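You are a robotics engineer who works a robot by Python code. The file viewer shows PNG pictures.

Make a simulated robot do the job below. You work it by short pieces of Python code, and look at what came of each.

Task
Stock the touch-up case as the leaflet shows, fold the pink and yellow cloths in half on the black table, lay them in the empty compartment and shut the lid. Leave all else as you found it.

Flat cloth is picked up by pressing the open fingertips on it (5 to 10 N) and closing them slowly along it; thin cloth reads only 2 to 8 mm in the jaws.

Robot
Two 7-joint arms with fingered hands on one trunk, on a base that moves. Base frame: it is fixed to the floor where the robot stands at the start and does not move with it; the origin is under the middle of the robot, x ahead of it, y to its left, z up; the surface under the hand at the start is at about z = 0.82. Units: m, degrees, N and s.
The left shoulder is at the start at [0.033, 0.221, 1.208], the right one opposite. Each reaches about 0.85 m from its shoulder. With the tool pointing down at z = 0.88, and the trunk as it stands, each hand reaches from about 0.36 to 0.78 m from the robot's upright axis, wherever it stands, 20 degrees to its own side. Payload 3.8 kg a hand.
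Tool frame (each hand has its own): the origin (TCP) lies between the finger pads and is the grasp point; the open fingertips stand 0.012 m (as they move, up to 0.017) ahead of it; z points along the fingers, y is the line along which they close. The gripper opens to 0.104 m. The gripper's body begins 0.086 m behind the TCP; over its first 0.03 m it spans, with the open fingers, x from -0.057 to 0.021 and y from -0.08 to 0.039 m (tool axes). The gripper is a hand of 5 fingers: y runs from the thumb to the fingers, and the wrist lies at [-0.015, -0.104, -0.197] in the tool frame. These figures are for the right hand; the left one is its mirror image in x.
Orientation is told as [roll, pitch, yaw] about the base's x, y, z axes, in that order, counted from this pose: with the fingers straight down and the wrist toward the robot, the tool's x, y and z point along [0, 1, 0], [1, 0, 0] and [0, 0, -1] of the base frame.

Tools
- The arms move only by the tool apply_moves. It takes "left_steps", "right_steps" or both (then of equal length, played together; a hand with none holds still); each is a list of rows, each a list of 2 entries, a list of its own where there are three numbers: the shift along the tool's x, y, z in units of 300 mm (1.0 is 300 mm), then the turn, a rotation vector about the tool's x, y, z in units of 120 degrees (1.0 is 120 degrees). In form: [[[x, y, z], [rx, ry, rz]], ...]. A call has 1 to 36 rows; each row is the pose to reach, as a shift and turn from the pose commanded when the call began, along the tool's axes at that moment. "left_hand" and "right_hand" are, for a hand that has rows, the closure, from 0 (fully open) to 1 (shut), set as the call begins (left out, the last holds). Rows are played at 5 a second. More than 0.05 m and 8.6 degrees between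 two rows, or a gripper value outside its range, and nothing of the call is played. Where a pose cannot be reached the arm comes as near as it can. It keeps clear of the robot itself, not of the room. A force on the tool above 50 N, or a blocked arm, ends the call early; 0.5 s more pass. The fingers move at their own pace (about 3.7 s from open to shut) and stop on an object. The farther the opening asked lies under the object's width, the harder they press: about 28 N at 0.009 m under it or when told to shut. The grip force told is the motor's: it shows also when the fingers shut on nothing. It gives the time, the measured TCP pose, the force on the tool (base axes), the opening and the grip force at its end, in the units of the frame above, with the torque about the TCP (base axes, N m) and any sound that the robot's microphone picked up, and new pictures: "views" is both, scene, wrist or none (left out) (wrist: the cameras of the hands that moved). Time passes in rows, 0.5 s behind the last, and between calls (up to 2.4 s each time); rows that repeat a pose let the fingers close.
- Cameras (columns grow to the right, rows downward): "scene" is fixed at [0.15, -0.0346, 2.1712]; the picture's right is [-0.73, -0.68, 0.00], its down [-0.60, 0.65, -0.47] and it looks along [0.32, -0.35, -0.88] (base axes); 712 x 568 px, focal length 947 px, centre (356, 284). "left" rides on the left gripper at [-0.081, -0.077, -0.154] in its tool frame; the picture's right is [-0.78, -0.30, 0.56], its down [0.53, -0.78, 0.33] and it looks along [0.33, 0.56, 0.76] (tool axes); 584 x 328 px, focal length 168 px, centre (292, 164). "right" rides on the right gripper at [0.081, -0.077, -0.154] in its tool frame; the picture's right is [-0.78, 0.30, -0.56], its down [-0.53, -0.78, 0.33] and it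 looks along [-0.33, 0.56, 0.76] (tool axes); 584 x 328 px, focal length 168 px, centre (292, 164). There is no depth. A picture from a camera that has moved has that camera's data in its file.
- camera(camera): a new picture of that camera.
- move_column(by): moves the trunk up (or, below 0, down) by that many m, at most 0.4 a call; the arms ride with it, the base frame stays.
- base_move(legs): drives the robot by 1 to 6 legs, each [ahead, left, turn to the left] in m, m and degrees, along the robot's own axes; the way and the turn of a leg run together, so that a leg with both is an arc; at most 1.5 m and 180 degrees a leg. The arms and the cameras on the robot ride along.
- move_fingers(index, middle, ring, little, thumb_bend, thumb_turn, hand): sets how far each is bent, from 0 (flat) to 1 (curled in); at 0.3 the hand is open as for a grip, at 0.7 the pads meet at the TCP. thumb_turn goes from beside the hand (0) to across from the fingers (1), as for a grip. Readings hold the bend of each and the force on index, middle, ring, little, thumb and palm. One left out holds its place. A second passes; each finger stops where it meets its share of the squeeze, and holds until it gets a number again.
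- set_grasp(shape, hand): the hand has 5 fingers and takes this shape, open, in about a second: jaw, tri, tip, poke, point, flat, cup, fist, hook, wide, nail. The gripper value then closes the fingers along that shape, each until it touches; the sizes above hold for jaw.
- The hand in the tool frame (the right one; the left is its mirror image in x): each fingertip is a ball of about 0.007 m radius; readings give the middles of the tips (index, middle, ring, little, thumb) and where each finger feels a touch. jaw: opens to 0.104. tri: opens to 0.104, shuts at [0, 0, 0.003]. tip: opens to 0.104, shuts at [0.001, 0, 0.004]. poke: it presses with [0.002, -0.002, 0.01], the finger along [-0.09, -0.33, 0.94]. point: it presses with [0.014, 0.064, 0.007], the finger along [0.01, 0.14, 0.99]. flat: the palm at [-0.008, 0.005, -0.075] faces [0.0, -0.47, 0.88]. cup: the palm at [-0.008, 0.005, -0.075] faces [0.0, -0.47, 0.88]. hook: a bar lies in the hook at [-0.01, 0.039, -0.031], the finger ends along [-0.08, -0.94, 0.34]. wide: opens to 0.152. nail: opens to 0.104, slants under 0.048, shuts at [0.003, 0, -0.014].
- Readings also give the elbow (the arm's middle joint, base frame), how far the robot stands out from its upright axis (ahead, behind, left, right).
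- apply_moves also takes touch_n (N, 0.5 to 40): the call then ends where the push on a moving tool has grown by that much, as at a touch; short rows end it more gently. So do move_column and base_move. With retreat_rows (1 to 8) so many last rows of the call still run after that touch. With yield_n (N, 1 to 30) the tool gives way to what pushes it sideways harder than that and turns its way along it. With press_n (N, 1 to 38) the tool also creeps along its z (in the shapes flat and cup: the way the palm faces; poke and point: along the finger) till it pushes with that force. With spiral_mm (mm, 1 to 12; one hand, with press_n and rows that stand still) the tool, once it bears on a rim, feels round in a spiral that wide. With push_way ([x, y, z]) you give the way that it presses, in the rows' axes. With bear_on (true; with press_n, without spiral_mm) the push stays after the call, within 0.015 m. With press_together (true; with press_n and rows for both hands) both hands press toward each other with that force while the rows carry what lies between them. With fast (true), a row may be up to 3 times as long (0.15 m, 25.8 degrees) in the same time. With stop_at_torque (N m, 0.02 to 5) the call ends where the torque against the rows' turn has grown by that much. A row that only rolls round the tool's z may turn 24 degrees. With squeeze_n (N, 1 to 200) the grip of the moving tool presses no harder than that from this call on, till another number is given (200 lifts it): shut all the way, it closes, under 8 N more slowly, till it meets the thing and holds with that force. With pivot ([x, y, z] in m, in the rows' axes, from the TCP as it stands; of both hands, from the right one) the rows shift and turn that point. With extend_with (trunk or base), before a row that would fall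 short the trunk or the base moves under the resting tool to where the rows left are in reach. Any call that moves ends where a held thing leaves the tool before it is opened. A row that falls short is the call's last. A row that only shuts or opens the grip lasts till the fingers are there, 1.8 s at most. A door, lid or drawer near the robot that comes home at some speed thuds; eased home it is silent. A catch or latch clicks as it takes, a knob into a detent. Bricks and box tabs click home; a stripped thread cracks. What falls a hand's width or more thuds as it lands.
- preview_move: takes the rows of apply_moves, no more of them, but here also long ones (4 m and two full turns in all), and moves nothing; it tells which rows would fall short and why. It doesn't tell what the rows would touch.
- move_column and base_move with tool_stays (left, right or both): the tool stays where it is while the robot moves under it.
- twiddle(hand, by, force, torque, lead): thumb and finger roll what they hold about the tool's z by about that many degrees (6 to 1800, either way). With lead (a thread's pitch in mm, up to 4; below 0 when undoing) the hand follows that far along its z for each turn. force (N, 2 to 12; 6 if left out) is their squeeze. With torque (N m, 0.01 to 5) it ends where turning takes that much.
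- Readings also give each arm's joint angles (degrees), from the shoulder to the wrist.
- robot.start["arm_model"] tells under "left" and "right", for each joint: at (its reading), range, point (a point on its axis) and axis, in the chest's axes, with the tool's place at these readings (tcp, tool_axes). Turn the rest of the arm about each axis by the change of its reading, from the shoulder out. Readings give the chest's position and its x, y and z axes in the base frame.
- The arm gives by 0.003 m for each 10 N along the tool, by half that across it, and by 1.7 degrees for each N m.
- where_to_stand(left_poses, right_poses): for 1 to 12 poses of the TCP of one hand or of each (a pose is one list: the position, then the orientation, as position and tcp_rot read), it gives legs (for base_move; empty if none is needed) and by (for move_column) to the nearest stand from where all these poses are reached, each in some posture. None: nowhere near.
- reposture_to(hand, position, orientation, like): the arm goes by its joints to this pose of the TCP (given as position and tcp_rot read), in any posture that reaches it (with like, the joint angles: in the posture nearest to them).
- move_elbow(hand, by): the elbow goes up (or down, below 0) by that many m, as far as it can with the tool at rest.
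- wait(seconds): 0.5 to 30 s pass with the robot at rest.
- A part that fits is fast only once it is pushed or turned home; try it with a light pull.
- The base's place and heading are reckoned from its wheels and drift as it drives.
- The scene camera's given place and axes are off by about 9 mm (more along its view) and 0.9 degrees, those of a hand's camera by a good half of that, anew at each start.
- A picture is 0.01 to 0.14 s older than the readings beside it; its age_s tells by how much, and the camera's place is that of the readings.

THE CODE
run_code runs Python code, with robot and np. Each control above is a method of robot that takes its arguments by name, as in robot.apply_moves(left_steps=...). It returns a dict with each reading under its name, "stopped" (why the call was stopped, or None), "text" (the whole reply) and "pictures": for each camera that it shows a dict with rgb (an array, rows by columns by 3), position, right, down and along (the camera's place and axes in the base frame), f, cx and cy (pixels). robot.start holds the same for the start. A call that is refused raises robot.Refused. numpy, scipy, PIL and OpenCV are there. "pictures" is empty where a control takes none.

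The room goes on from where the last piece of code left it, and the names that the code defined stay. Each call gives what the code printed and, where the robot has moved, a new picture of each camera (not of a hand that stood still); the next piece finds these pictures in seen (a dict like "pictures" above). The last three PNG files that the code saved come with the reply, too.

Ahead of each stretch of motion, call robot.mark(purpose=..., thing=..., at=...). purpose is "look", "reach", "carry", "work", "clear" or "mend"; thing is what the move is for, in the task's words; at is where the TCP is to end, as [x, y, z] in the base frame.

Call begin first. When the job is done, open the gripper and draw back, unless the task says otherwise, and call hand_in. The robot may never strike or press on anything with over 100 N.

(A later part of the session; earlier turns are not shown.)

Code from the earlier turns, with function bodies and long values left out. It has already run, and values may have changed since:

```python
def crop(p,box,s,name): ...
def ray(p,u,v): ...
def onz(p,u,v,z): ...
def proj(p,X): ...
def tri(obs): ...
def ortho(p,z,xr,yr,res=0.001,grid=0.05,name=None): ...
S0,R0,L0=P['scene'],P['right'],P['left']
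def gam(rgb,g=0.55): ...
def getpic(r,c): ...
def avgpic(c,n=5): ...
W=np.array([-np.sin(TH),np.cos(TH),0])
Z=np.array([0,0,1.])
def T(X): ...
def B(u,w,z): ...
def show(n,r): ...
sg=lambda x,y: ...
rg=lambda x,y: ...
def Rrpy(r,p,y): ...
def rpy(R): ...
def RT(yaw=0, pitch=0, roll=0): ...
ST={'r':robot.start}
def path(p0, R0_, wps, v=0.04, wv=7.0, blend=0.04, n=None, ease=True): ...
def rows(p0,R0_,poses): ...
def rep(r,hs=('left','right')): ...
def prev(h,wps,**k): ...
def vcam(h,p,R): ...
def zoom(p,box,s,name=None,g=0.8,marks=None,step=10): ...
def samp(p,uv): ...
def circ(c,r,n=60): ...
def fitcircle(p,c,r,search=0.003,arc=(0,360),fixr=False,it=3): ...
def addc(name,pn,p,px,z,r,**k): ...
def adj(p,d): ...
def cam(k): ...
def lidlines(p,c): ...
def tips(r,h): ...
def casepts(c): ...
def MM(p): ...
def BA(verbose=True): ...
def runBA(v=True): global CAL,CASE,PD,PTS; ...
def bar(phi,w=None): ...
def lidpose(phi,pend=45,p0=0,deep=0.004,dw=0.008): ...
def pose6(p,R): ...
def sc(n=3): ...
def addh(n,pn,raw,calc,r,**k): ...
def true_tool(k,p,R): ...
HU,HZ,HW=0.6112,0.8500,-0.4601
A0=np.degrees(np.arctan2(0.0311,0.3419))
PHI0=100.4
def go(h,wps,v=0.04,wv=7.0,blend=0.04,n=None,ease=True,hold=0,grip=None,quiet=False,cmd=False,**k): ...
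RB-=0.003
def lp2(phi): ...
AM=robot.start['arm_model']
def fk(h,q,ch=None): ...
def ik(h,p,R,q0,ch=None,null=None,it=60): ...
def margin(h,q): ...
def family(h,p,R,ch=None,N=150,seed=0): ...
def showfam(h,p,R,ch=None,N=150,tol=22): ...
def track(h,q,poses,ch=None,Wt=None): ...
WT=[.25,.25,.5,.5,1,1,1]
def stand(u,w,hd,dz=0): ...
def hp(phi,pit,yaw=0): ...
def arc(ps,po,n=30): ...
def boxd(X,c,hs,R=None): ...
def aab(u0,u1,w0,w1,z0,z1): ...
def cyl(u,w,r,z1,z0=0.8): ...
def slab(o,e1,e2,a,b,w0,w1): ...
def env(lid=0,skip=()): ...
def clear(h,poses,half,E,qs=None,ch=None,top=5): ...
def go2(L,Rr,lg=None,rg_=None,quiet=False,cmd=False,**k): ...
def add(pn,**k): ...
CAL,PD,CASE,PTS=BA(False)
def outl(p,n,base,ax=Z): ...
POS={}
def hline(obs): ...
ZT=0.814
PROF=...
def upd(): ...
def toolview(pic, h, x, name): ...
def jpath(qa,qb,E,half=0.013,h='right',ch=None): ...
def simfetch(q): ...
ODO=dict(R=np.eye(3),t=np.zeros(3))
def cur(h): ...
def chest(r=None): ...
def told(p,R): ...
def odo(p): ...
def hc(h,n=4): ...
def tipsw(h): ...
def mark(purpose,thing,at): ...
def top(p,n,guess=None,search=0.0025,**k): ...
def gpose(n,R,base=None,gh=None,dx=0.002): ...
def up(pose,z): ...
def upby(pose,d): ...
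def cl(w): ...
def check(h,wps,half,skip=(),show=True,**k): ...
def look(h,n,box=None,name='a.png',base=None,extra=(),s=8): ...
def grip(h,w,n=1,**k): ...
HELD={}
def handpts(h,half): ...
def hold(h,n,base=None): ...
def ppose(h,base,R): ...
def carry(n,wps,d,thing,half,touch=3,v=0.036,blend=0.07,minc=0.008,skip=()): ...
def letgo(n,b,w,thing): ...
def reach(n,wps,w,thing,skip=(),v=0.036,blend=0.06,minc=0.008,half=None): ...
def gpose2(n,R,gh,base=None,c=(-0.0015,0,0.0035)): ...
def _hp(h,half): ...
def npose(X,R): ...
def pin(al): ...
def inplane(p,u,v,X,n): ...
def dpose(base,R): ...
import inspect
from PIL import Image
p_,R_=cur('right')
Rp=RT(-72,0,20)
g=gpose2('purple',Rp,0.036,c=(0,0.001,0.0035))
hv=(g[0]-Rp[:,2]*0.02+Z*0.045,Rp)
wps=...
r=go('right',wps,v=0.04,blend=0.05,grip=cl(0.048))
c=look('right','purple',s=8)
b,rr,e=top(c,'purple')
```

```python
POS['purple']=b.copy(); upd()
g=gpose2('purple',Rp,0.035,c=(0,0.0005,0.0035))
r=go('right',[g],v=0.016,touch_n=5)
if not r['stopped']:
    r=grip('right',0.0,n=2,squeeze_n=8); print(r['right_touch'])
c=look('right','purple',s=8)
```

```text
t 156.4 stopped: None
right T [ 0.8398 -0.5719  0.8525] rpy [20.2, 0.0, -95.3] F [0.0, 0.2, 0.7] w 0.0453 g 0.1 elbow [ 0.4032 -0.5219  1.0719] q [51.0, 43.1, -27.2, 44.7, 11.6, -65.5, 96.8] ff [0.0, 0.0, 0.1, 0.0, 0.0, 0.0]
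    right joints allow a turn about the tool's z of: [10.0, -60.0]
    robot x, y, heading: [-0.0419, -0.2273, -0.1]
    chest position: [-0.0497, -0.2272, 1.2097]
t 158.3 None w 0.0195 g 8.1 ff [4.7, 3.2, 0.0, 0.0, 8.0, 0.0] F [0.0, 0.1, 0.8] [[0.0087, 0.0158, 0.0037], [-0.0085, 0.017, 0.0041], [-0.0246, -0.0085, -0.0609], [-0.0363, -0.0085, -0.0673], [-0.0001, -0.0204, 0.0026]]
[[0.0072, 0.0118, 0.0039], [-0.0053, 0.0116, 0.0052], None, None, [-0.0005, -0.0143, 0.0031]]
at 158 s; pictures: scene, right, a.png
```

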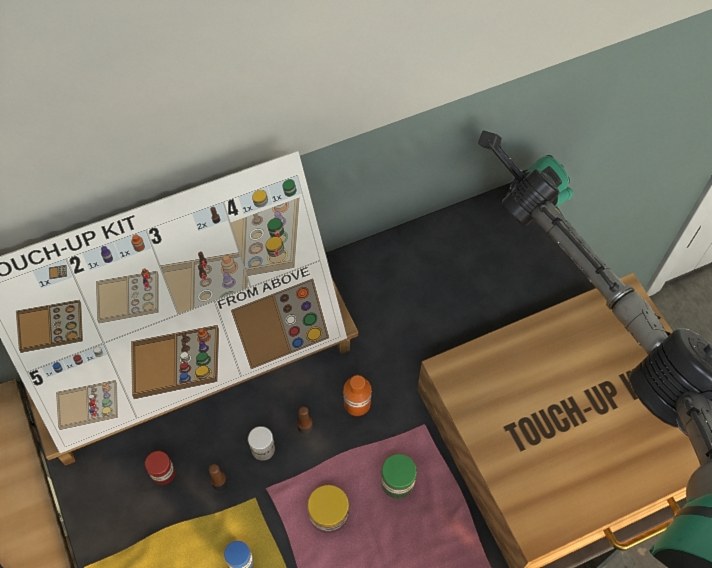

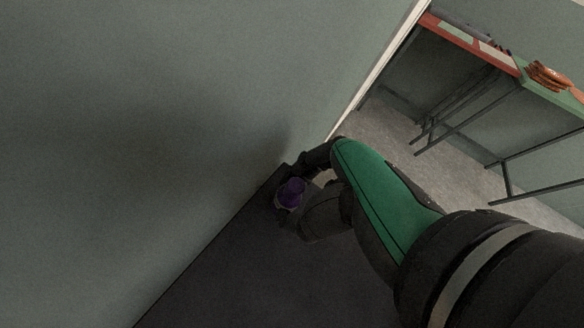

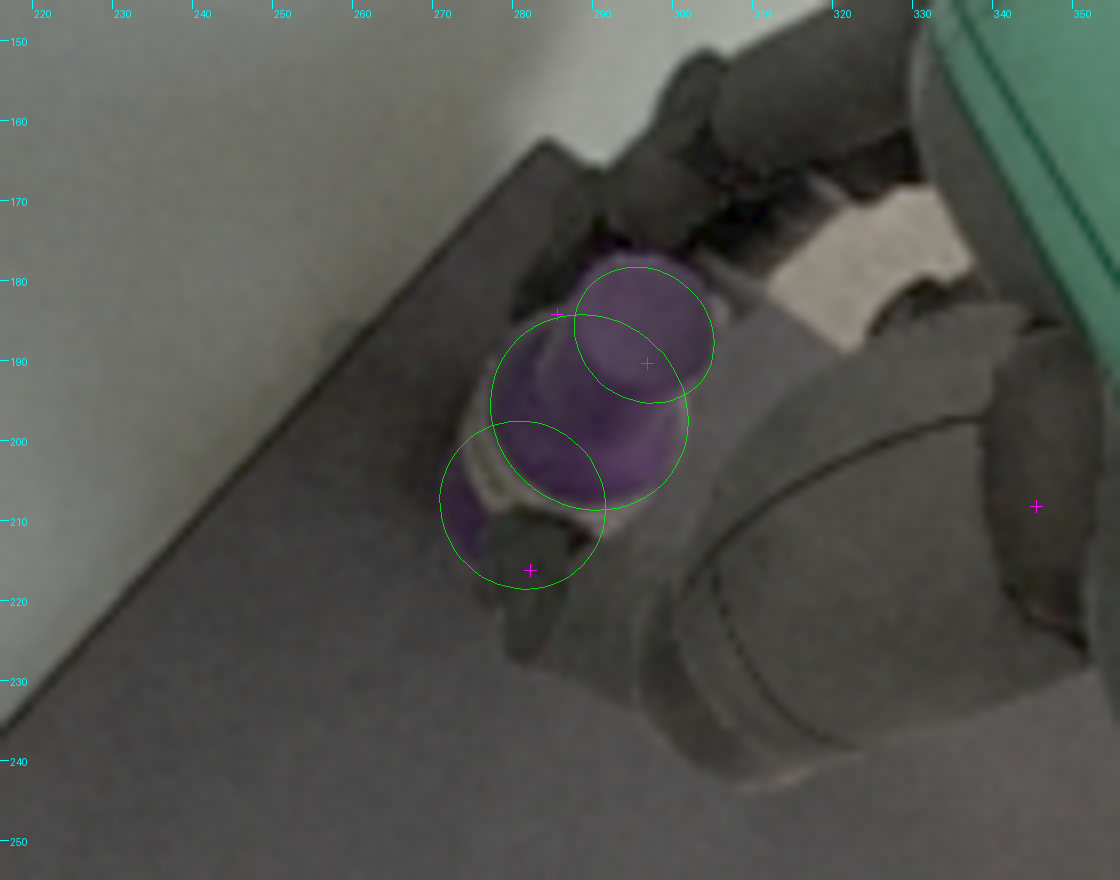

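```python
hold('right','purple'); p_,R_=cur('right')
Rd=RT(-10,0,20); d=ppose('right',B(0.405,-0.135,0.8165),Rd)
wps=[(p_+Z*0.05+B(-0.012,0,0),R_),ppose('right',B(0.70,-0.46,0.955),RT(-50,0,20)),ppose('right',B(0.45,-0.17,0.945),RT(-15,0,20)),upby(d,0.06),upby(d,0.008)]
b=carry('purple',wps,d,'purple bottle',0.02,touch=2.5,v=0.036,blend=0.05)
```

```text
24 rows ['every row is in reach'] [('lid', (0.011, 23, 65)), ('wall', (0.019, 0, 0)), ('green', (0.024, 23, 9)), ('yellow', (0.034, 23, 0))] q [ 32.  37. -69. 133.  -3. -99. 111.] minmarg 2.0 q6 112.0
t 163.6 stopped: None
right T [ 0.4013 -0.1284  0.8626] rpy [19.7, 0.2, -32.8] F [0.5, 0.1, 0.5] w 0.0195 g 8.1 elbow [ 0.3347 -0.5118  0.987 ] q [30.6, 36.9, -68.3, 133.1, -3.0, -98.9, 109.8] ff [4.9, 3.1, 0.1, 0.0, 8.1, 0.1]
    right joints allow a turn about the tool's z of: [20.0, -100.0]
    the right forearm leant on something, up to 18 N
    robot x, y, heading: [-0.0418, -0.2272, -0.1]
    chest position: [-0.0496, -0.2258, 1.2096]
t 165.1 stopped: stopped in row 5 (right hand): the force on the tool changed by as much as was asked; the commanded pose now lies on the row's line, as far along as the tool got
right T [ 0.4032 -0.1293  0.8546] rpy [19.8, 0.0, -33.0] F [0.5, 0.4, 1.6] w 0.0205 g 7.8 elbow [ 0.3323 -0.5141  0.9849] q [30.0, 37.0, -68.6, 132.0, -4.0, -97.6, 110.2] ff [5.6, 3.1, 0.0, 0.0, 8.4, 0.0]
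    right joints allow a turn about the tool's z of: [40.0, -120.0]
    the right forearm leant on something, up to 15 N
    robot x, y, heading: [-0.0398, -0.2278, -0.3]
    chest position: [-0.0499, -0.2263, 1.2096]
    stopped in row 5 (right hand): the force on the tool changed by as much as was asked; the commanded pose now lies on the row's line, as far along as the tool got
base at [ 0.4057 -0.1349  0.8161]
at 165 s; pictures: scene, right, a.png
```

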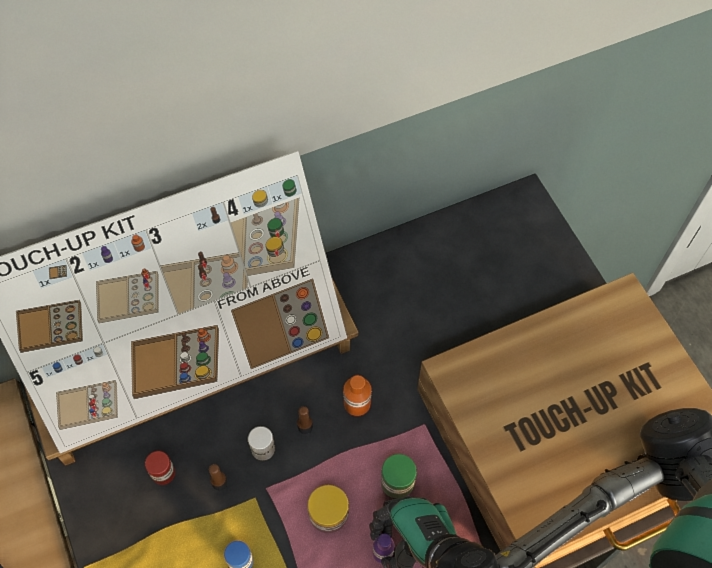

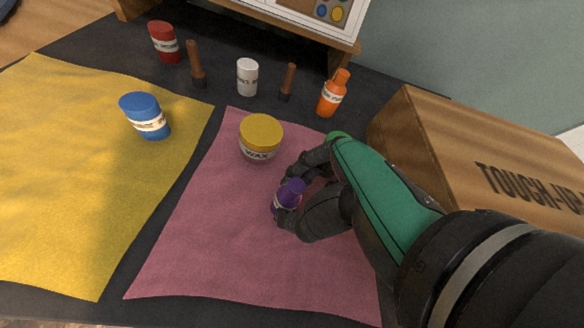

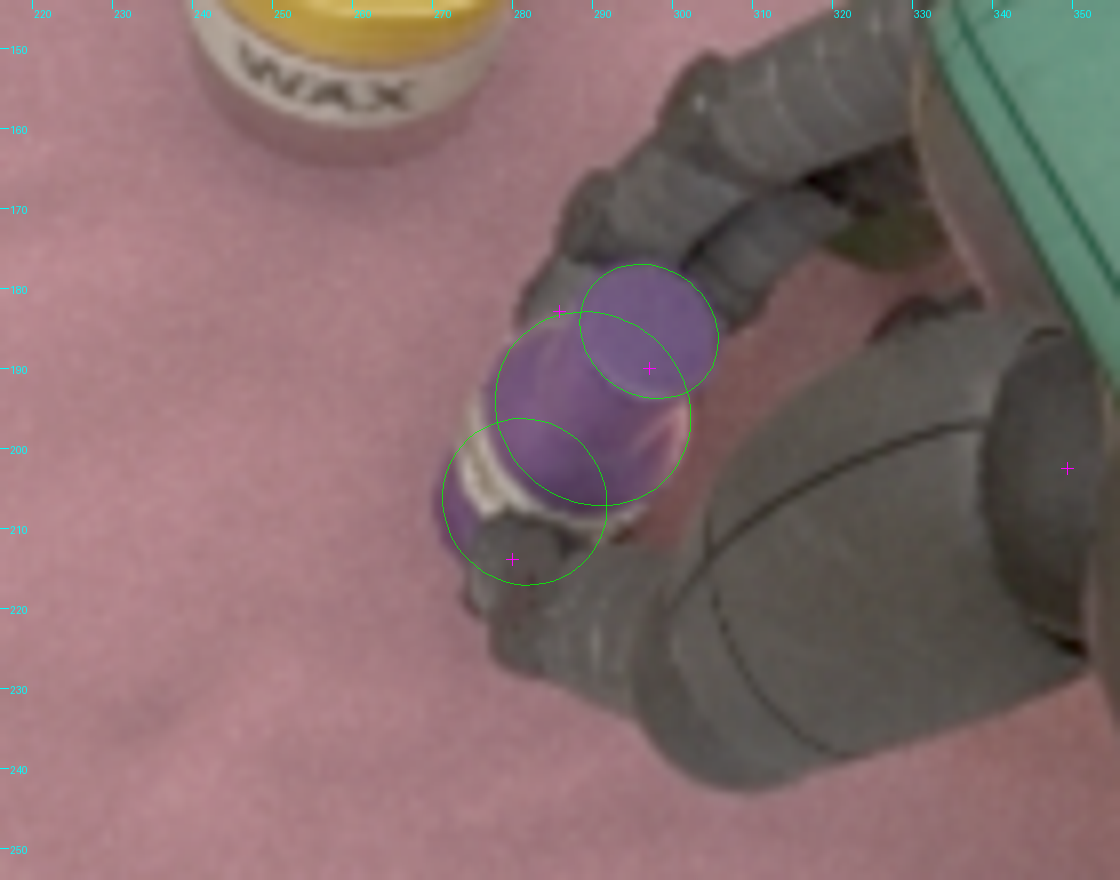

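```python
mark('mend','purple bottle',cur('right')[0])
r=robot.move_elbow(hand='right',by=0.14); ST['r']=r; rep(r,('right',))
p_,R_=cur('right'); b=p_+R_@HELD['right'][1]; print(T(b))
b[2]=0.8165
r=letgo('purple',b,0.046,'purple bottle'); print(r['text'].count('leant'))
c=look('right','purple',s=8)
s=sc(); zoom(s,(380,250,712,568),3.5,'s.png',g=0.8,marks=list(proj(s,np.array([B(u,w,0.916) for u in (0.2994,0.6117) for w in (-0.283,-0.637)]))))
```

```text
t 166.9 stopped: None
right T [ 0.4029 -0.1297  0.8553] rpy [19.9, 0.0, -33.1] F [0.3, 0.5, 0.2] w 0.0201 g 8.4 elbow [ 0.4423 -0.4683  1.123 ] q [77.4, 37.2, -110.9, 132.1, 19.6, -93.1, 144.1] ff [5.0, 3.7, 0.0, 0.0, 8.5, 0.0]
    the right forearm leant on something, up to 18 N
    robot x, y, heading: [-0.0398, -0.2277, -0.3]
    chest position: [-0.0497, -0.2271, 1.2097]
[ 0.4054 -0.1353  0.8168]
t 168.6 None w 0.0453 g 0.1 ff [0.0, 0.0, 0.0, 0.1, 0.0, 0.1] F [0.6, 0.2, 0.7] [[0.0077, 0.0296, 0.0036], [-0.0085, 0.0309, 0.0041], [-0.0254, -0.0071, -0.0555], [-0.0363, -0.0083, -0.0634], [0.0003, -0.0307, 0.0028]]
0
at 169 s; pictures: scene, right, a.png, s.png
```

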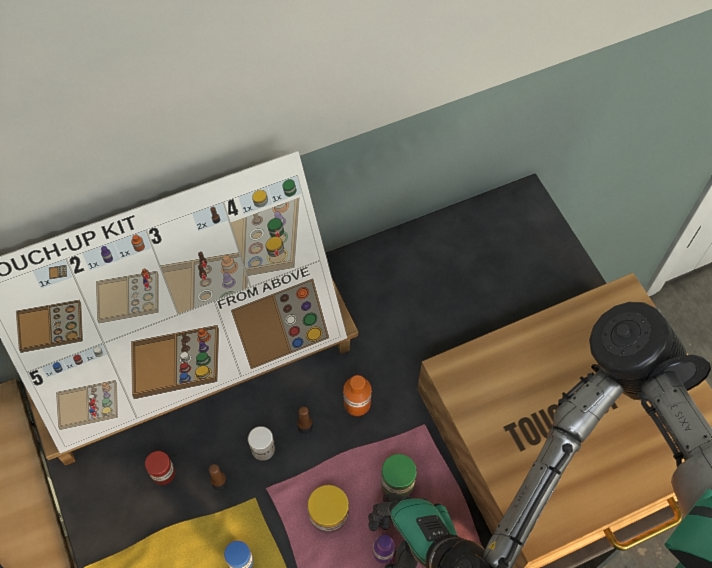

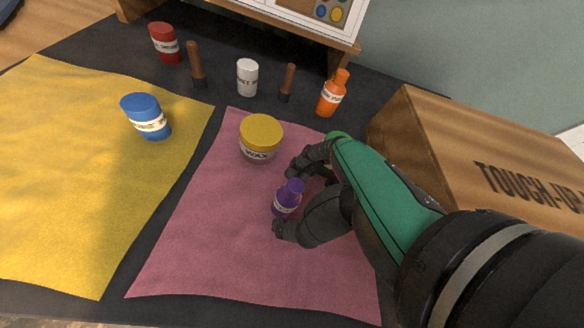

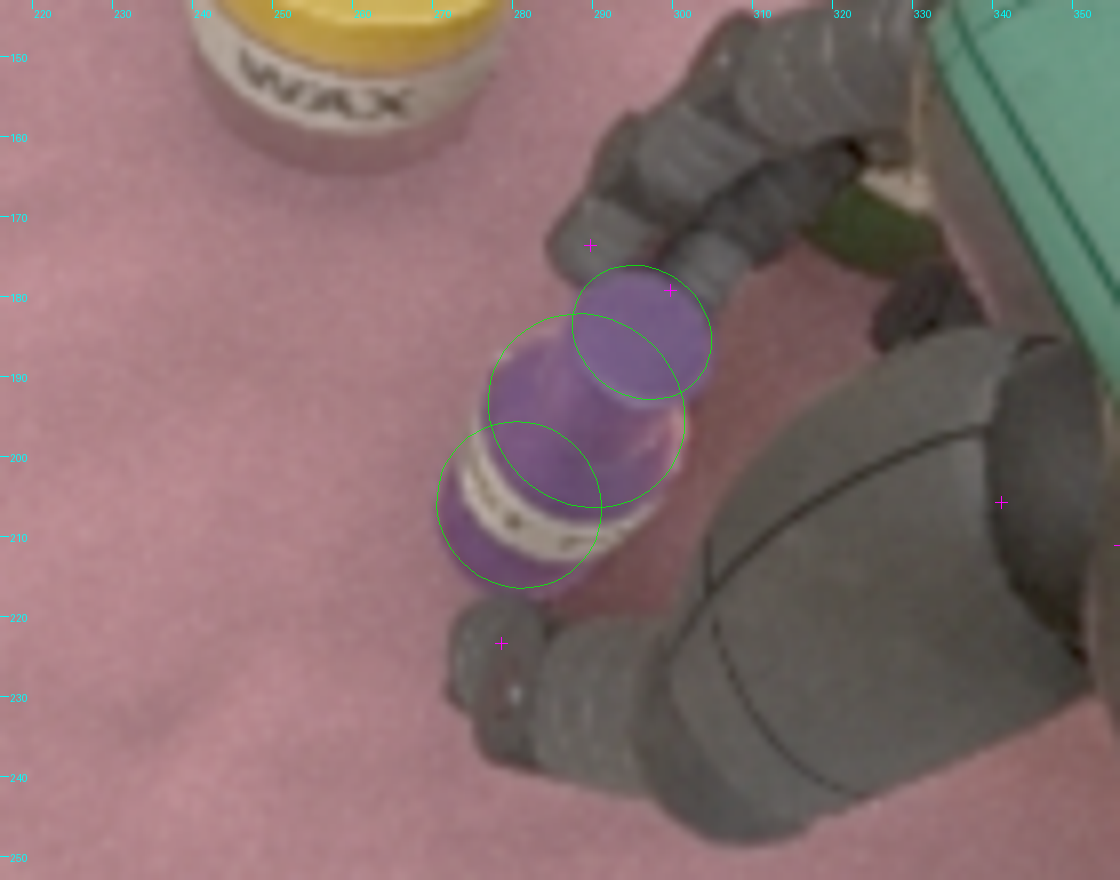

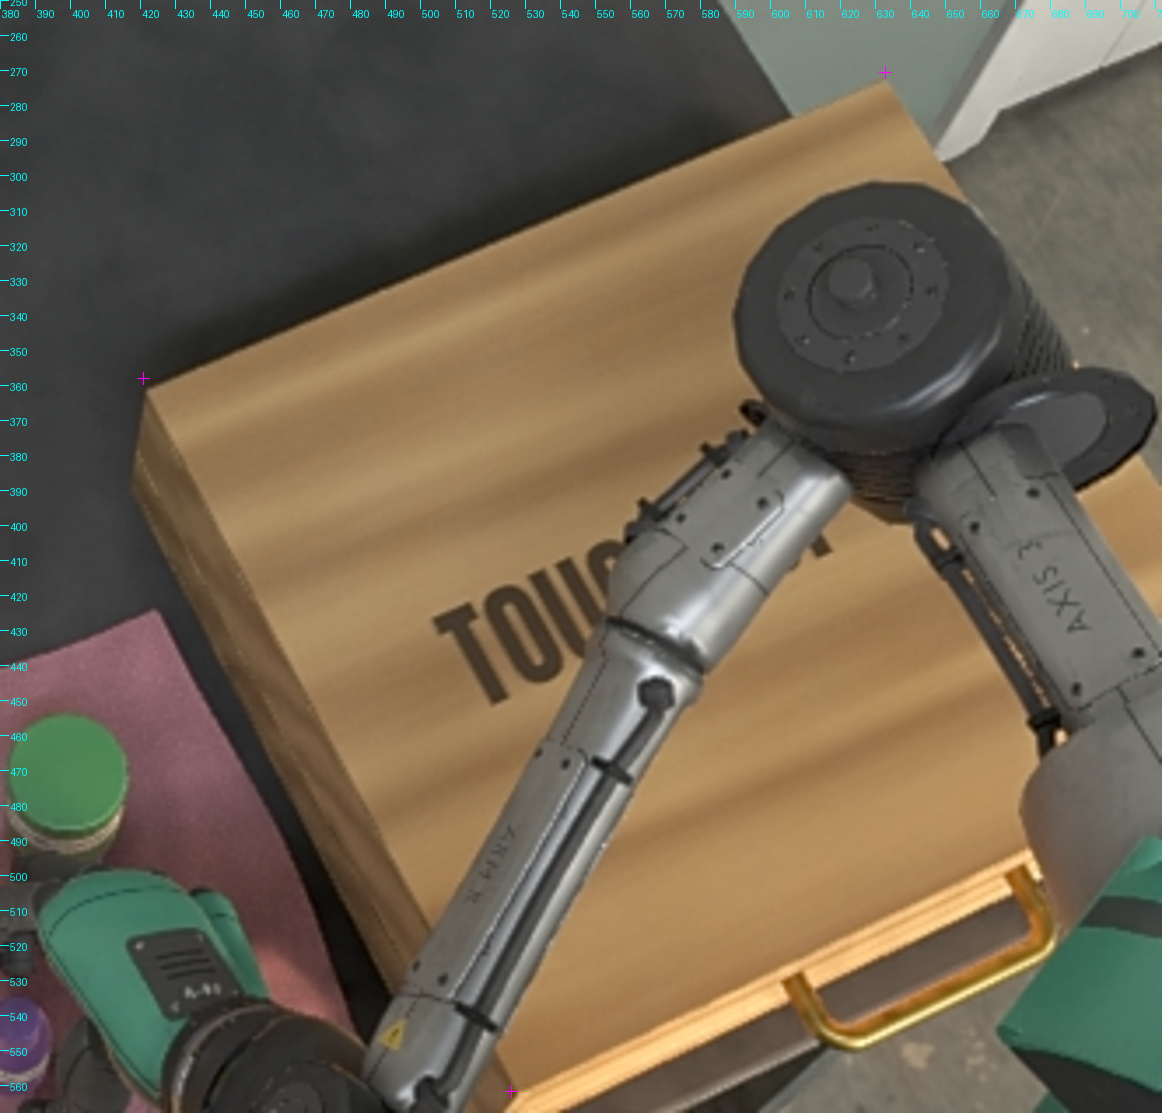

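```python
src=inspect.getsource(clear).replace('[0.065,0.045,0.04,0.035,0.033,0.033,0.035,0.04,0.04]','[0.08,0.055,0.045,0.04,0.036,0.036,0.04,0.045,0.05]')
exec(src)
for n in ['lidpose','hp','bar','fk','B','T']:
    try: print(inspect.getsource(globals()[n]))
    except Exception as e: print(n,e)
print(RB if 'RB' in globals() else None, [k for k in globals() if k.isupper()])
print(ODO)
```

```text
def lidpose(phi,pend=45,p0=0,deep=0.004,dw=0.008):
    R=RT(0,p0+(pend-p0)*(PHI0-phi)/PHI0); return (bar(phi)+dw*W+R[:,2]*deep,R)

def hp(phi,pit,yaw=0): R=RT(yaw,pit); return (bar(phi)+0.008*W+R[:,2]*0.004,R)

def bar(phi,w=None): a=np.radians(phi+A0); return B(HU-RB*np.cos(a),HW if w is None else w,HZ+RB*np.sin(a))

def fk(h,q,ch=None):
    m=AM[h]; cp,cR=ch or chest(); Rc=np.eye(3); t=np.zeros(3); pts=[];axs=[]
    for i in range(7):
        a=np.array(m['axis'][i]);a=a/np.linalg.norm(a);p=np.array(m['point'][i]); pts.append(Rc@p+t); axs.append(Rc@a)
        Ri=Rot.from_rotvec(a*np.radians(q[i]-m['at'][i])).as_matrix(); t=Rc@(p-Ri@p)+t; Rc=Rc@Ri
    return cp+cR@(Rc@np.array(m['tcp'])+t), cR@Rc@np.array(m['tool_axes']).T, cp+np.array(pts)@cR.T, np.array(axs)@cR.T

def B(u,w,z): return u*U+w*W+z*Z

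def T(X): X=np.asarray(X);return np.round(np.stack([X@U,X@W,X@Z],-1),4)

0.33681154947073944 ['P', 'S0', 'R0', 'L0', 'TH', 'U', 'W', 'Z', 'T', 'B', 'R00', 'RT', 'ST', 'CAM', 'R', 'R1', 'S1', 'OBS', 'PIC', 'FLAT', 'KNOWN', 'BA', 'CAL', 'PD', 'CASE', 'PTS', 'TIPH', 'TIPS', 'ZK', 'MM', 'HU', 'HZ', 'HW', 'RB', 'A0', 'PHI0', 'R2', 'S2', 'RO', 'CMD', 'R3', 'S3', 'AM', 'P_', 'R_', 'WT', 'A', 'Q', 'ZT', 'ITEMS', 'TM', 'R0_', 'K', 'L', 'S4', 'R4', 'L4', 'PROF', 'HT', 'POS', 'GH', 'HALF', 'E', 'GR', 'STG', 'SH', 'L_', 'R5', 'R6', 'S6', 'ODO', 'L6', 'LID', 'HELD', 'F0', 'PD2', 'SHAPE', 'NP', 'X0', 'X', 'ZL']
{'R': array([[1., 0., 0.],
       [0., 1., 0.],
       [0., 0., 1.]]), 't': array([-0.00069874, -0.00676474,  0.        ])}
at 169 s; pictures: none, as the robot has not moved
```

```python
l=hc('left')
def grid(p,z,us,ws,name,s=2.2,g=0.7):
    from PIL import ImageDraw
    im=Image.fromarray((255*(np.clip(p['rgb'],0,255)/255.)**g).astype(np.uint8)).resize((int(p['rgb'].shape[1]*s),int(p['rgb'].shape[0]*s)),Image.LANCZOS); d=ImageDraw.Draw(im)
    for u in us:
        for w in ws:
            X=B(u,w,z)
            if (X-np.array(p['position']))@np.array(p['along'])>0.05:
                uv=(proj(p,X)+0.5)*s; d.ellipse([uv[0]-2,uv[1]-2,uv[0]+2,uv[1]+2],fill=(255,0,255)); d.text((uv[0]+3,uv[1]),'%.1f,%.1f'%(u,w),fill=(255,255,0))
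    im.save(name)
grid(l,0,np.arange(-0.6,0.5,0.2),np.arange(-0.2,1.3,0.2),'l.png')
grid(L0,0,np.arange(-0.6,0.5,0.2),np.arange(-0.2,1.3,0.2),'l0.png')
print(robot.start['text'])
```

```text
clock: 0.0
left_position: [0.5131, -0.0385, 1.1634]
left_tcp_rot: [0.2, 0.0, 0.4]
left_contact_force: [0.0, 0.0, 0.0]
left_ft_torque: [0.0, 0.0, 0.0]
left_width: 0.1035
left_gripper_force: 0.2
left_shape: jaw
left_bend: [0.3, 0.3, 0.3, 0.3, 0.3, 0.97]
left_finger forces: [0.1, 0.0, 0.0, 0.0, 0.0, 0.1]
left_fingertips: [[-0.0062, 0.058, 0.0038], [0.0111, 0.0593, 0.0041], [0.028, 0.0595, 0.0001], [0.0434, 0.0575, -0.0185], [0.0008, -0.059, 0.0023]]
left_joint angles: [102.4, 15.8, -73.5, 92.0, -118.2, 98.2, -109.7]
left_elbow: [0.3179, 0.2739, 1.255]
right_position: [0.3949, -0.4472, 1.0938]
right_tcp_rot: [0.1, 0.2, 0.3]
right_contact_force: [0.0, 0.0, 0.0]
right_ft_torque: [0.0, 0.0, 0.0]
right_width: 0.1038
right_gripper_force: 0.0
right_shape: jaw
right_bend: [0.3, 0.3, 0.3, 0.3, 0.3, 0.97]
right_finger forces: [0.1, 0.0, 0.0, 0.0, 0.0, 0.1]
right_fingertips: [[0.0062, 0.0577, 0.0025], [-0.0107, 0.0588, 0.0046], [-0.028, 0.0592, -0.0001], [-0.0428, 0.0572, -0.0193], [0.0003, -0.0591, 0.0013]]
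right_joint angles: [38.4, 125.5, -37.4, 119.9, 111.3, -40.9, 8.3]
right_elbow: [-0.0331, -0.4691, 1.3501]
trunk travel left (down, up): [-0.282, 0.174]
robot x, y, heading: [0.0027, 0.0004, -0.1]
stands out: [0.59, 0.32, 0.34, 0.54]
chest position: [-0.0062, -0.0, 1.2107]
chest axes: [[0.9967, 0.0, -0.0814], [0.0, 1.0, 0.0001], [0.0814, -0.0001, 0.9967]]
at 169 s; pictures: l.png, l0.png
```

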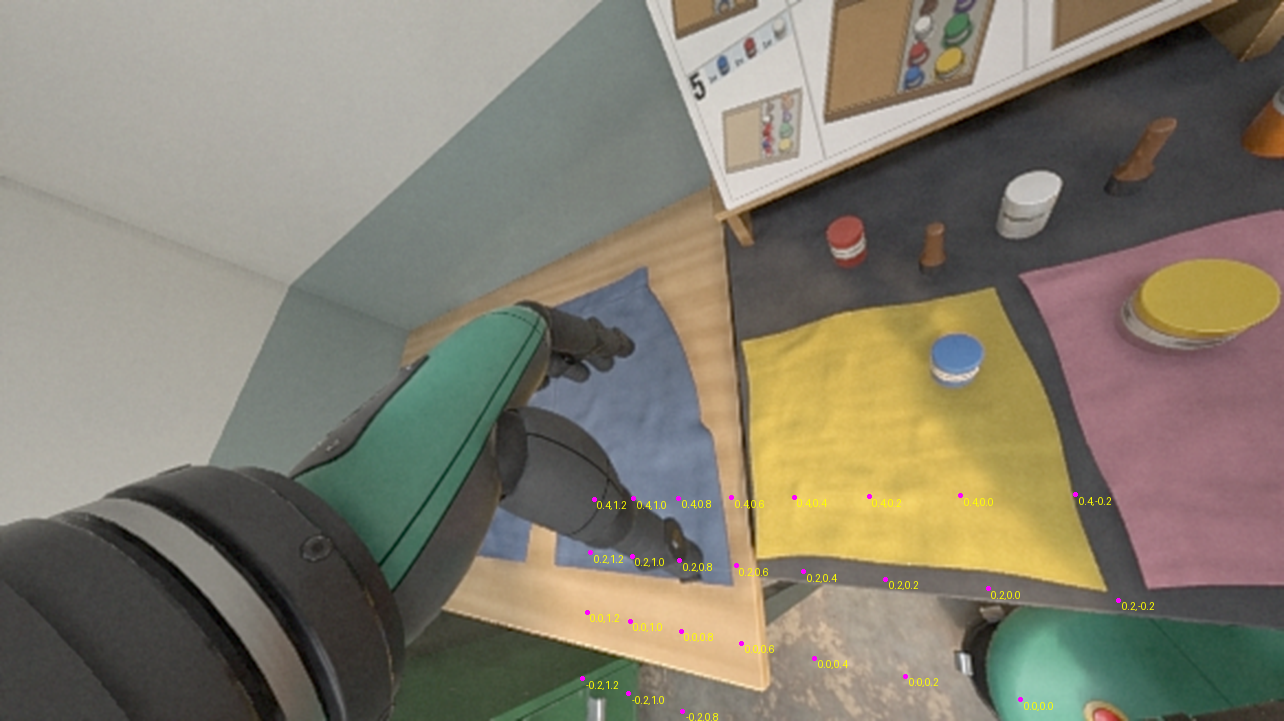

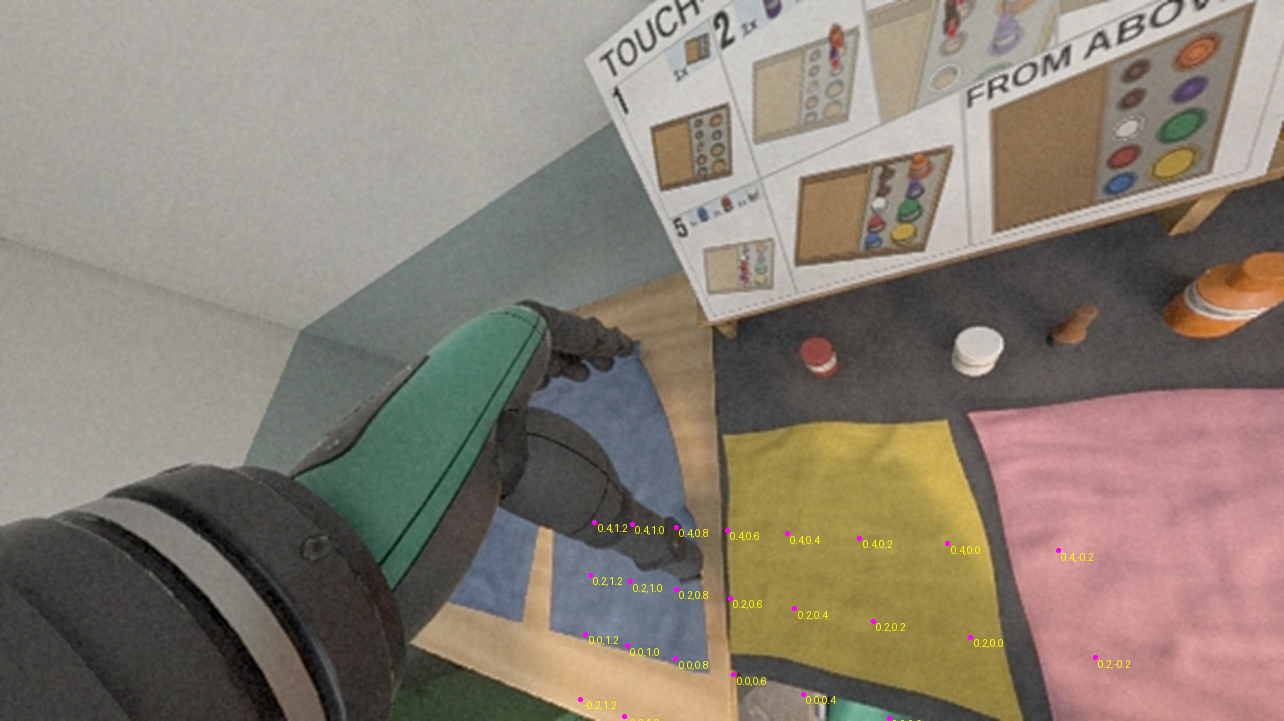

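```python
print(PHI0,A0,HU,HZ,HW,T(bar(0)),T(bar(100.4)))
print(T(chest()[0]), T(fk('right',ST['r']['right_joint angles'])[2][[0,1,3,5]]))
P_=fk('right',ST['r']['right_joint angles'])[2]; print(np.linalg.norm(P_[3]-P_[1]),np.linalg.norm(P_[5]-P_[3]))
def wd(h,pose,ch):
    sh=fk(h,AM[h]['at'],ch)[2][1]; wr=pose[0]+pose[1]@np.array([-0.015 if h=='right' else 0.015,-0.104,-0.197]); return np.linalg.norm(wr-sh)
S={k:PTS[k] for k in PTS if k.startswith('h_')}; print({k:T(v) for k,v in S.items()})
for (u,w,hd,dz) in [(0,0,0,0.05),(-0.02,-0.04,-23,0),(-0.02,-0.04,-23,0.06),(-0.02,-0.08,-23,0.06),(0.0,-0.06,-18,0.06),(-0.02,-0.12,-15,0.06)]:
    ch=stand(u,w,hd,dz); o={}
    for ph,pi in [(0,40),(30,30),(60,15),(100.4,0),(100.4,-20)]: o['lid%d/%d'%(ph,pi)]=wd('right',hp(ph,pi),ch)
    for k in ['h_b1','h_orange','h_blue','h_yellow']:
        o[k]=wd('right',(B(*T(S[k])[:2],0.868),RT(-15)),ch)
    o['red']=wd('right',(POS['red']+Z*0.04,RT(20)),ch); o['purple']=wd('right',(POS['purple']+Z*0.04,RT(0)),ch)
    for h,uu,ww in [('right',0.31,-0.25),('right',0.54,0.02),('left',0.54,-0.03),('left',0.31,0.24),('left',0.54,-0.30)]: o['%s%.2f,%.2f'%(h[0],uu,ww)]=wd(h,(B(uu,ww,0.83),RT(0)),ch)
    print((u,w,hd,dz),{k:round(float(v),2) for k,v in o.items()})
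```

```text
100.4 5.197450837031218 0.6112 0.85 -0.4601 [ 0.2758 -0.4601  0.8805] [ 0.7018 -0.4601  1.1744]
[ 0.0448 -0.235   1.2097] [[ 0.1402 -0.3596  1.2067]
 [ 0.167  -0.4233  1.2068]
 [ 0.4432 -0.4752  1.1222]
 [ 0.2872 -0.1985  1.0357]]
0.2935080024970862 0.32924751147185227
{'h_b1': array([ 0.5708, -0.5008,  0.8389]), 'h_b2': array([ 0.5184, -0.5009,  0.8389]), 'h_blue': array([ 0.3399, -0.5014,  0.8389]), 'h_green': array([ 0.4278, -0.5778,  0.8388]), 'h_orange': array([ 0.5617, -0.5774,  0.839 ]), 'h_purple': array([ 0.4963, -0.5774,  0.839 ]), 'h_red': array([ 0.4005, -0.5012,  0.8389]), 'h_white': array([ 0.4611, -0.5011,  0.8388]), 'h_yellow': array([ 0.3501, -0.5781,  0.8389])}
(0, 0, 0, 0.05) {'lid0/40': 0.41, 'lid30/30': 0.29, 'lid60/15': 0.35, 'lid100/0': 0.57, 'lid100/-20': 0.63, 'h_b1': 0.5, 'h_orange': 0.54, 'h_blue': 0.37, 'h_yellow': 0.44, 'red': 0.54, 'purple': 0.28, 'r0.31,-0.25': 0.26, 'r0.54,0.02': 0.44, 'l0.54,-0.03': 0.59, 'l0.31,0.24': 0.35, 'l0.54,-0.30': 0.74}
(-0.02, -0.04, -23, 0) {'lid0/40': 0.33, 'lid30/30': 0.25, 'lid60/15': 0.39, 'lid100/0': 0.64, 'lid100/-20': 0.71, 'h_b1': 0.53, 'h_orange': 0.56, 'h_blue': 0.35, 'h_yellow': 0.41, 'red': 0.64, 'purple': 0.35, 'r0.31,-0.25': 0.27, 'r0.54,0.02': 0.53, 'l0.54,-0.03': 0.5, 'l0.31,0.24': 0.28, 'l0.54,-0.30': 0.66}
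(-0.02, -0.04, -23, 0.06) {'lid0/40': 0.37, 'lid30/30': 0.27, 'lid60/15': 0.37, 'lid100/0': 0.63, 'lid100/-20': 0.7, 'h_b1': 0.55, 'h_orange': 0.58, 'h_blue': 0.38, 'h_yellow': 0.43, 'red': 0.66, 'purple': 0.38, 'r0.31,-0.25': 0.31, 'r0.54,0.02': 0.56, 'l0.54,-0.03': 0.53, 'l0.31,0.24': 0.32, 'l0.54,-0.30': 0.68}
(-0.02, -0.08, -23, 0.06) {'lid0/40': 0.35, 'lid30/30': 0.24, 'lid60/15': 0.35, 'lid100/0': 0.62, 'lid100/-20': 0.69, 'h_b1': 0.53, 'h_orange': 0.56, 'h_blue': 0.36, 'h_yellow': 0.41, 'red': 0.68, 'purple': 0.39, 'r0.31,-0.25': 0.31, 'r0.54,0.02': 0.58, 'l0.54,-0.03': 0.51, 'l0.31,0.24': 0.33, 'l0.54,-0.30': 0.65}
(0.0, -0.06, -18, 0.06) {'lid0/40': 0.36, 'lid30/30': 0.24, 'lid60/15': 0.33, 'lid100/0': 0.59, 'lid100/-20': 0.66, 'h_b1': 0.51, 'h_orange': 0.54, 'h_blue': 0.35, 'h_yellow': 0.4, 'red': 0.64, 'purple': 0.35, 'r0.31,-0.25': 0.29, 'r0.54,0.02': 0.54, 'l0.54,-0.03': 0.52, 'l0.31,0.24': 0.32, 'l0.54,-0.30': 0.66}
(-0.02, -0.12, -15, 0.06) {'lid0/40': 0.33, 'lid30/30': 0.2, 'lid60/15': 0.31, 'lid100/0': 0.58, 'lid100/-20': 0.65, 'h_b1': 0.5, 'h_orange': 0.52, 'h_blue': 0.32, 'h_yellow': 0.37, 'red': 0.68, 'purple': 0.38, 'r0.31,-0.25': 0.3, 'r0.54,0.02': 0.57, 'l0.54,-0.03': 0.53, 'l0.31,0.24': 0.36, 'l0.54,-0.30': 0.65}
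at 169 s; pictures: none, as the robot has not moved
```

```python
print(T(RT(0,40)[:,2]))
q=np.array(ST['r']['right_joint angles']); p_,R_=cur('right')
def lidarc(p0=40,p1=10,yaw=0,phis=np.linspace(0,100.4,22),dr=0.005):
    out=[]
    for ph in phis:
        t=ph/100.4; p,R=hp(ph,p0+(p1-p0)*t,yaw); a=np.radians(ph+A0); out.append((p+dr*t*B(-np.cos(a),0,np.sin(a)),R))
    return out
for st in [(0,0,0,0.0),(0,0,0,0.06),(-0.02,-0.02,0,0.06)]:
  ch=stand(*st)
  for yaw,p0,p1 in [(0,40,10),(0,25,25),(-15,40,15),(-15,25,15)]:
    arc=lidarc(p0,p1,yaw)
    # start posture: present one, carried along with the base, then tracked to the handle
    P0,R0_,_,_=fk('right',q,ch); pre=(arc[0][0]-arc[0][1][:,2]*0.06,arc[0][1])
    ps=path(P0+Z*0.1,R0_,[(B(0.25,-0.3,1.02),RT(-5,20,10)),pre,arc[0]])
    o=track('right',q,[(P0+Z*0.05,R0_)]+ps+arc,ch,WT); Q=np.array([a for a,e in o]); n=len(ps)+1
    print(st,yaw,p0,p1,'err',max(e for a,e in o).round(3),'marg',min(margin('right',a).min() for a in Q).round(0),'q6',np.abs(Q[:,5]).max().round(0),'q4',Q[:,3].max().round(0),'\n   ',[(Q[n+i].round(0).tolist(),T(fk('right',Q[n+i],ch)[2][3]).round(2).tolist()) for i in (0,8,21)])
```

```text
[ 0.6428 -0.     -0.766 ]
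(0, 0, 0, 0.0) 0 40 10 err 0.385 marg 0.0 q6 115.0 q4 144.0 
    [([96.0, 30.0, -147.0, 144.0, 51.0, -115.0, 172.0], [0.41, -0.21, 1.19]), ([122.0, 17.0, -147.0, 144.0, 73.0, -115.0, 171.0], [0.38, -0.15, 1.32]), ([147.0, 87.0, -120.0, 67.0, 82.0, -65.0, 1.0], [0.26, -0.44, 1.23])]
(0, 0, 0, 0.0) 0 25 25 err 0.342 marg 0.0 q6 115.0 q4 144.0 
    [([37.0, 109.0, -141.0, 125.0, -77.0, -88.0, 159.0], [0.17, -0.47, 1.26]), ([-20.0, 122.0, -96.0, 137.0, -72.0, -111.0, 169.0], [0.26, -0.41, 1.33]), ([19.0, 123.0, -35.0, 82.0, -48.0, 17.0, 172.0], [0.2, -0.43, 1.36])]
(0, 0, 0, 0.0) -15 40 15 err 0.324 marg 0.0 q6 115.0 q4 144.0 
    [([47.0, 118.0, -146.0, 126.0, -75.0, -90.0, 167.0], [0.13, -0.48, 1.28]), ([16.0, 142.0, -101.0, 144.0, -58.0, -75.0, 172.0], [0.15, -0.39, 1.42]), ([-9.0, 147.0, -39.0, 79.0, -8.0, 17.0, 170.0], [0.26, -0.32, 1.43])]
(0, 0, 0, 0.0) -15 25 15 err 0.297 marg 0.0 q6 115.0 q4 144.0 
    [([31.0, 126.0, -128.0, 133.0, -70.0, -71.0, 170.0], [0.13, -0.45, 1.34]), ([18.0, 147.0, -96.0, 144.0, -52.0, -57.0, 172.0], [0.13, -0.38, 1.43]), ([-9.0, 147.0, -39.0, 79.0, -8.0, 17.0, 170.0], [0.26, -0.32, 1.43])]
(0, 0, 0, 0.06) 0 40 10 err 0.142 marg 0.0 q6 115.0 q4 144.0 
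    [([26.0, 95.0, -135.0, 109.0, -73.0, -103.0, 172.0], [0.21, -0.47, 1.26]), ([6.0, 130.0, -103.0, 136.0, -72.0, -84.0, 172.0], [0.2, -0.42, 1.43]), ([156.0, 87.0, -139.0, 63.0, -87.0, 57.0, 172.0], [0.26, -0.45, 1.29])]
(0, 0, 0, 0.06) 0 25 25 err 0.221 marg 0.0 q6 115.0 q4 144.0 
    [([52.0, 120.0, -143.0, 122.0, -80.0, -65.0, 161.0], [0.12, -0.48, 1.34]), ([6.0, 127.0, -102.0, 137.0, -69.0, -84.0, 167.0], [0.2, -0.43, 1.42]), ([131.0, 102.0, -109.0, 78.0, -93.0, 43.0, 172.0], [0.21, -0.47, 1.24])]
(0, 0, 0, 0.06) -15 40 15 err 0.22 marg 0.0 q6 115.0 q4 144.0 
    [([39.0, 94.0, -144.0, 116.0, -60.0, -106.0, 172.0], [0.21, -0.47, 1.26]), ([17.0, 141.0, -102.0, 143.0, -57.0, -69.0, 172.0], [0.15, -0.4, 1.47]), ([79.0, 96.0, -64.0, 83.0, 65.0, -54.0, 32.0], [0.23, -0.46, 1.28])]
(0, 0, 0, 0.06) -15 25 15 err 0.141 marg 0.0 q6 115.0 q4 144.0 
    [([48.0, 117.0, -142.0, 124.0, -68.0, -72.0, 166.0], [0.13, -0.48, 1.33]), ([20.0, 147.0, -97.0, 144.0, -52.0, -52.0, 172.0], [0.13, -0.39, 1.49]), ([31.0, 104.0, -28.0, 83.0, 74.0, -45.0, 37.0], [0.23, -0.46, 1.33])]
(-0.02, -0.02, 0, 0.06) 0 40 10 err 0.14 marg 0.0 q6 115.0 q4 144.0 
    [([4.0, 95.0, -110.0, 111.0, -72.0, -102.0, 172.0], [0.2, -0.49, 1.26]), ([19.0, 138.0, -101.0, 138.0, -70.0, -65.0, 172.0], [0.13, -0.43, 1.46]), ([-7.0, 122.0, -18.0, 70.0, -42.0, 30.0, 171.0], [0.25, -0.42, 1.41])]
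(-0.02, -0.02, 0, 0.06) 0 25 25 err 0.14 marg 0.0 q6 115.0 q4 144.0 
    [([35.0, 113.0, -130.0, 120.0, -78.0, -71.0, 170.0], [0.15, -0.49, 1.34]), ([15.0, 139.0, -96.0, 139.0, -66.0, -61.0, 172.0], [0.14, -0.42, 1.46]), ([6.0, 122.0, -32.0, 83.0, -43.0, 7.0, 171.0], [0.21, -0.44, 1.41])]
(-0.02, -0.02, 0, 0.06) -15 40 15 err 0.14 marg 0.0 q6 115.0 q4 144.0 
    [([-23.0, 93.0, -81.0, 119.0, -56.0, -106.0, 170.0], [0.21, -0.48, 1.25]), ([20.0, 144.0, -97.0, 144.0, -54.0, -62.0, 172.0], [0.12, -0.41, 1.48]), ([101.0, 90.0, -84.0, 80.0, 62.0, -56.0, 33.0], [0.23, -0.47, 1.27])]
(-0.02, -0.02, 0, 0.06) -15 25 15 err 0.14 marg 0.0 q6 115.0 q4 144.0 
    [([13.0, 107.0, -112.0, 127.0, -57.0, -83.0, 169.0], [0.19, -0.48, 1.32]), ([19.0, 147.0, -91.0, 144.0, -49.0, -49.0, 172.0], [0.11, -0.4, 1.49]), ([66.0, 91.0, -50.0, 80.0, 62.0, -56.0, 34.0], [0.23, -0.47, 1.27])]
at 169 s; pictures: none, as the robot has not moved
```

```python
import itertools,time
def lidarc(p0=40,p1=10,yaw=0,phis=np.linspace(0,100.4,14),dr=0.005,dw=0.008):
    out=[]
    for ph in phis:
        t=ph/100.4; R=RT(yaw,p0+(p1-p0)*t); a=np.radians(ph+A0)
        out.append((bar(ph)+dw*W+R[:,2]*0.004+dr*t*B(-np.cos(a),0,np.sin(a)),R))
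    return out
t0=time.time()
for st in [(0,0,0,0.06),(-0.04,-0.04,0,0.06)]:
  ch=stand(*st)
  for yaw,p0,p1 in [(0,40,10),(0,20,20),(0,20,-0),(-15,20,20),(0,55,40)]:
    arc=lidarc(p0,p1,yaw); f=family('right',*arc[0],ch,N=30); kept=[]
    for qq in sorted(f,key=lambda q:-margin('right',q).min()):
        if all(np.abs(qq-k).max()>30 for k in kept): kept.append(qq)
    res=[]
    for qq in kept:
        o=track('right',qq,arc,ch,WT); Q=np.array([a for a,e in o]); res.append((min(margin('right',a).min() for a in Q),max(e for a,e in o),Q))
    res.sort(key=lambda a:-a[0]); print(st,yaw,p0,p1)
    for m,e,Q in res[:2]: print('   m',m.round(0),'e',e.round(3),[(Q[i].round(0).astype(int).tolist(),T(fk('right',Q[i],ch)[2][3]).round(2).tolist()) for i in (0,5,13)])
print(time.time()-t0)
```

```text
(0, 0, 0, 0.06) 0 40 10
   m 1.0 e 0.0 [([-33, -22, 78, 108, 114, -59, -94], [-0.07, -0.18, 1.04]), ([-46, 1, 86, 136, 88, -55, -29], [-0.08, -0.31, 1.08]), ([-49, 88, 70, 72, 81, -58, 3], [0.25, -0.45, 1.27])]
   m 0.0 e 0.0 [([9, -16, 119, 108, -99, 95, 91], [0.1, -0.14, 0.98]), ([6, 3, 99, 136, -117, 101, 139], [0.13, -0.23, 0.98]), ([35, 62, 22, 72, -133, 80, 172], [0.3, -0.4, 1.17])]
(0, 0, 0, 0.06) 0 20 20
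   m 8.0 e 0.0 [([-48, -15, 67, 119, 94, -48, -66], [-0.11, -0.23, 1.09]), ([-53, 7, 86, 135, 85, -58, -19], [-0.08, -0.35, 1.11]), ([-54, 81, 74, 81, 77, -47, 7], [0.22, -0.47, 1.25])]
   m 8.0 e 0.0 [([115, 67, 124, 119, 121, 97, 5], [0.31, -0.41, 1.28]), ([121, 24, 94, 135, 122, 105, 42], [0.38, -0.24, 1.38]), ([118, 13, 99, 81, 124, 66, 94], [0.39, -0.18, 1.37])]
(0, 0, 0, 0.06) 0 20 0
   m 8.0 e 0.0 [([115, 67, 124, 119, 121, 97, 5], [0.31, -0.41, 1.28]), ([121, 19, 92, 134, 116, 98, 47], [0.38, -0.21, 1.38]), ([115, 20, 93, 60, 100, 71, 118], [0.39, -0.21, 1.36])]
   m 7.0 e 0.0 [([-48, -15, 67, 119, 94, -48, -66], [-0.11, -0.23, 1.09]), ([-54, 14, 88, 134, 81, -67, -13], [-0.06, -0.37, 1.12]), ([-59, 97, 80, 60, 85, -68, -1], [0.28, -0.43, 1.29])]
(0, 0, 0, 0.06) -15 20 20
   m 0.0 e 0.0 [([126, 68, 120, 126, 133, 93, 6], [0.3, -0.42, 1.3]), ([132, 17, 96, 144, 128, 88, 44], [0.36, -0.21, 1.43]), ([126, 8, 108, 88, 117, 45, 98], [0.37, -0.16, 1.41])]
   m 0.0 e 0.0 [([81, 43, 145, 126, 159, 111, 32], [0.37, -0.31, 1.19]), ([100, 13, 98, 144, 145, 108, 65], [0.41, -0.17, 1.29]), ([101, 5, 86, 88, 134, 63, 114], [0.4, -0.13, 1.3])]
(0, 0, 0, 0.06) 0 55 40
   m 11.0 e 0.0 [([15, -10, 128, 96, -92, 104, 83], [0.13, -0.15, 0.98]), ([18, -4, 110, 132, -104, 96, 122], [0.17, -0.18, 0.98]), ([32, 31, 53, 92, -143, 66, 148], [0.3, -0.3, 1.06])]
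   m 7.0 e 0.0 [([18, -7, 132, 96, 84, -108, -97], [0.15, -0.16, 0.98]), ([23, -2, 112, 132, 73, -101, -59], [0.2, -0.18, 0.99]), ([36, 28, 55, 92, 34, -69, -35], [0.31, -0.28, 1.07])]
(-0.04, -0.04, 0, 0.06) 0 40 10
   m 0.0 e 0.0 [([-63, -5, 43, 115, 163, -28, -128], [-0.17, -0.33, 1.14]), ([-65, 10, 76, 141, 79, -34, -11], [-0.14, -0.4, 1.16]), ([-65, 97, 81, 66, 82, -55, 7], [0.24, -0.47, 1.29])]
   m 0.0 e 0.054 [([7, 96, -108, 115, 109, 98, -12], [0.18, -0.51, 1.27]), ([4, 145, -92, 138, 108, 69, 8], [0.15, -0.41, 1.49]), ([100, 83, -81, 66, 80, -57, 7], [0.25, -0.47, 1.28])]
(-0.04, -0.04, 0, 0.06) 0 20 20
   m 3.0 e 0.0 [([121, 61, 127, 125, 126, 92, 2], [0.28, -0.43, 1.3]), ([132, 14, 100, 140, 122, 90, 41], [0.32, -0.23, 1.43]), ([125, 12, 110, 77, 114, 52, 95], [0.34, -0.22, 1.4])]
   m 1.0 e 0.0 [([12, -22, 106, 125, 55, -90, -76], [0.07, -0.14, 0.99]), ([14, 4, 86, 140, 43, -108, -37], [0.14, -0.26, 0.98]), ([43, 46, 29, 77, 31, -76, -14], [0.29, -0.38, 1.13])]
(-0.04, -0.04, 0, 0.06) 0 20 0
   m 4.0 e 0.0 [([121, 61, 127, 125, 126, 92, 2], [0.28, -0.43, 1.3]), ([133, 9, 99, 138, 116, 83, 47], [0.31, -0.21, 1.44]), ([120, 20, 105, 52, 86, 62, 127], [0.35, -0.25, 1.37])]
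   m 1.0 e 0.0 [([12, -22, 106, 125, 55, -90, -76], [0.07, -0.14, 0.99]), ([11, 10, 81, 138, 40, -113, -31], [0.14, -0.29, 0.99]), ([68, 56, -4, 52, 38, -86, -10], [0.32, -0.39, 1.22])]
(-0.04, -0.04, 0, 0.06) -15 20 20
   m 0.0 e 0.091 [([-37, 113, -64, 131, 136, 86, -4], [0.25, -0.46, 1.32]), ([7, 146, -87, 144, 129, 58, 1], [0.14, -0.41, 1.49]), ([-12, 134, -23, 82, 89, -14, 62], [0.24, -0.4, 1.45])]
   m 0.0 e 0.098 [([-6, 110, -89, 131, 131, 78, -11], [0.2, -0.49, 1.34]), ([7, 145, -87, 144, 129, 59, -1], [0.14, -0.41, 1.49]), ([-12, 134, -23, 82, 89, -14, 62], [0.24, -0.4, 1.45])]
(-0.04, -0.04, 0, 0.06) 0 55 40
   m 6.0 e 0.0 [([25, -14, 129, 103, 82, -104, -99], [0.13, -0.16, 0.99]), ([31, -9, 107, 137, 64, -99, -62], [0.18, -0.17, 1.0]), ([48, 20, 54, 89, 22, -67, -41], [0.3, -0.27, 1.09])]
   m 3.0 e 0.0 [([18, -18, 122, 103, -91, 97, 81], [0.09, -0.15, 0.99]), ([22, -12, 103, 137, -111, 90, 121], [0.13, -0.17, 0.99]), ([42, 25, 49, 89, -153, 64, 146], [0.29, -0.3, 1.08])]
2.2292885780334473
at 169 s; pictures: none, as the robot has not moved
```

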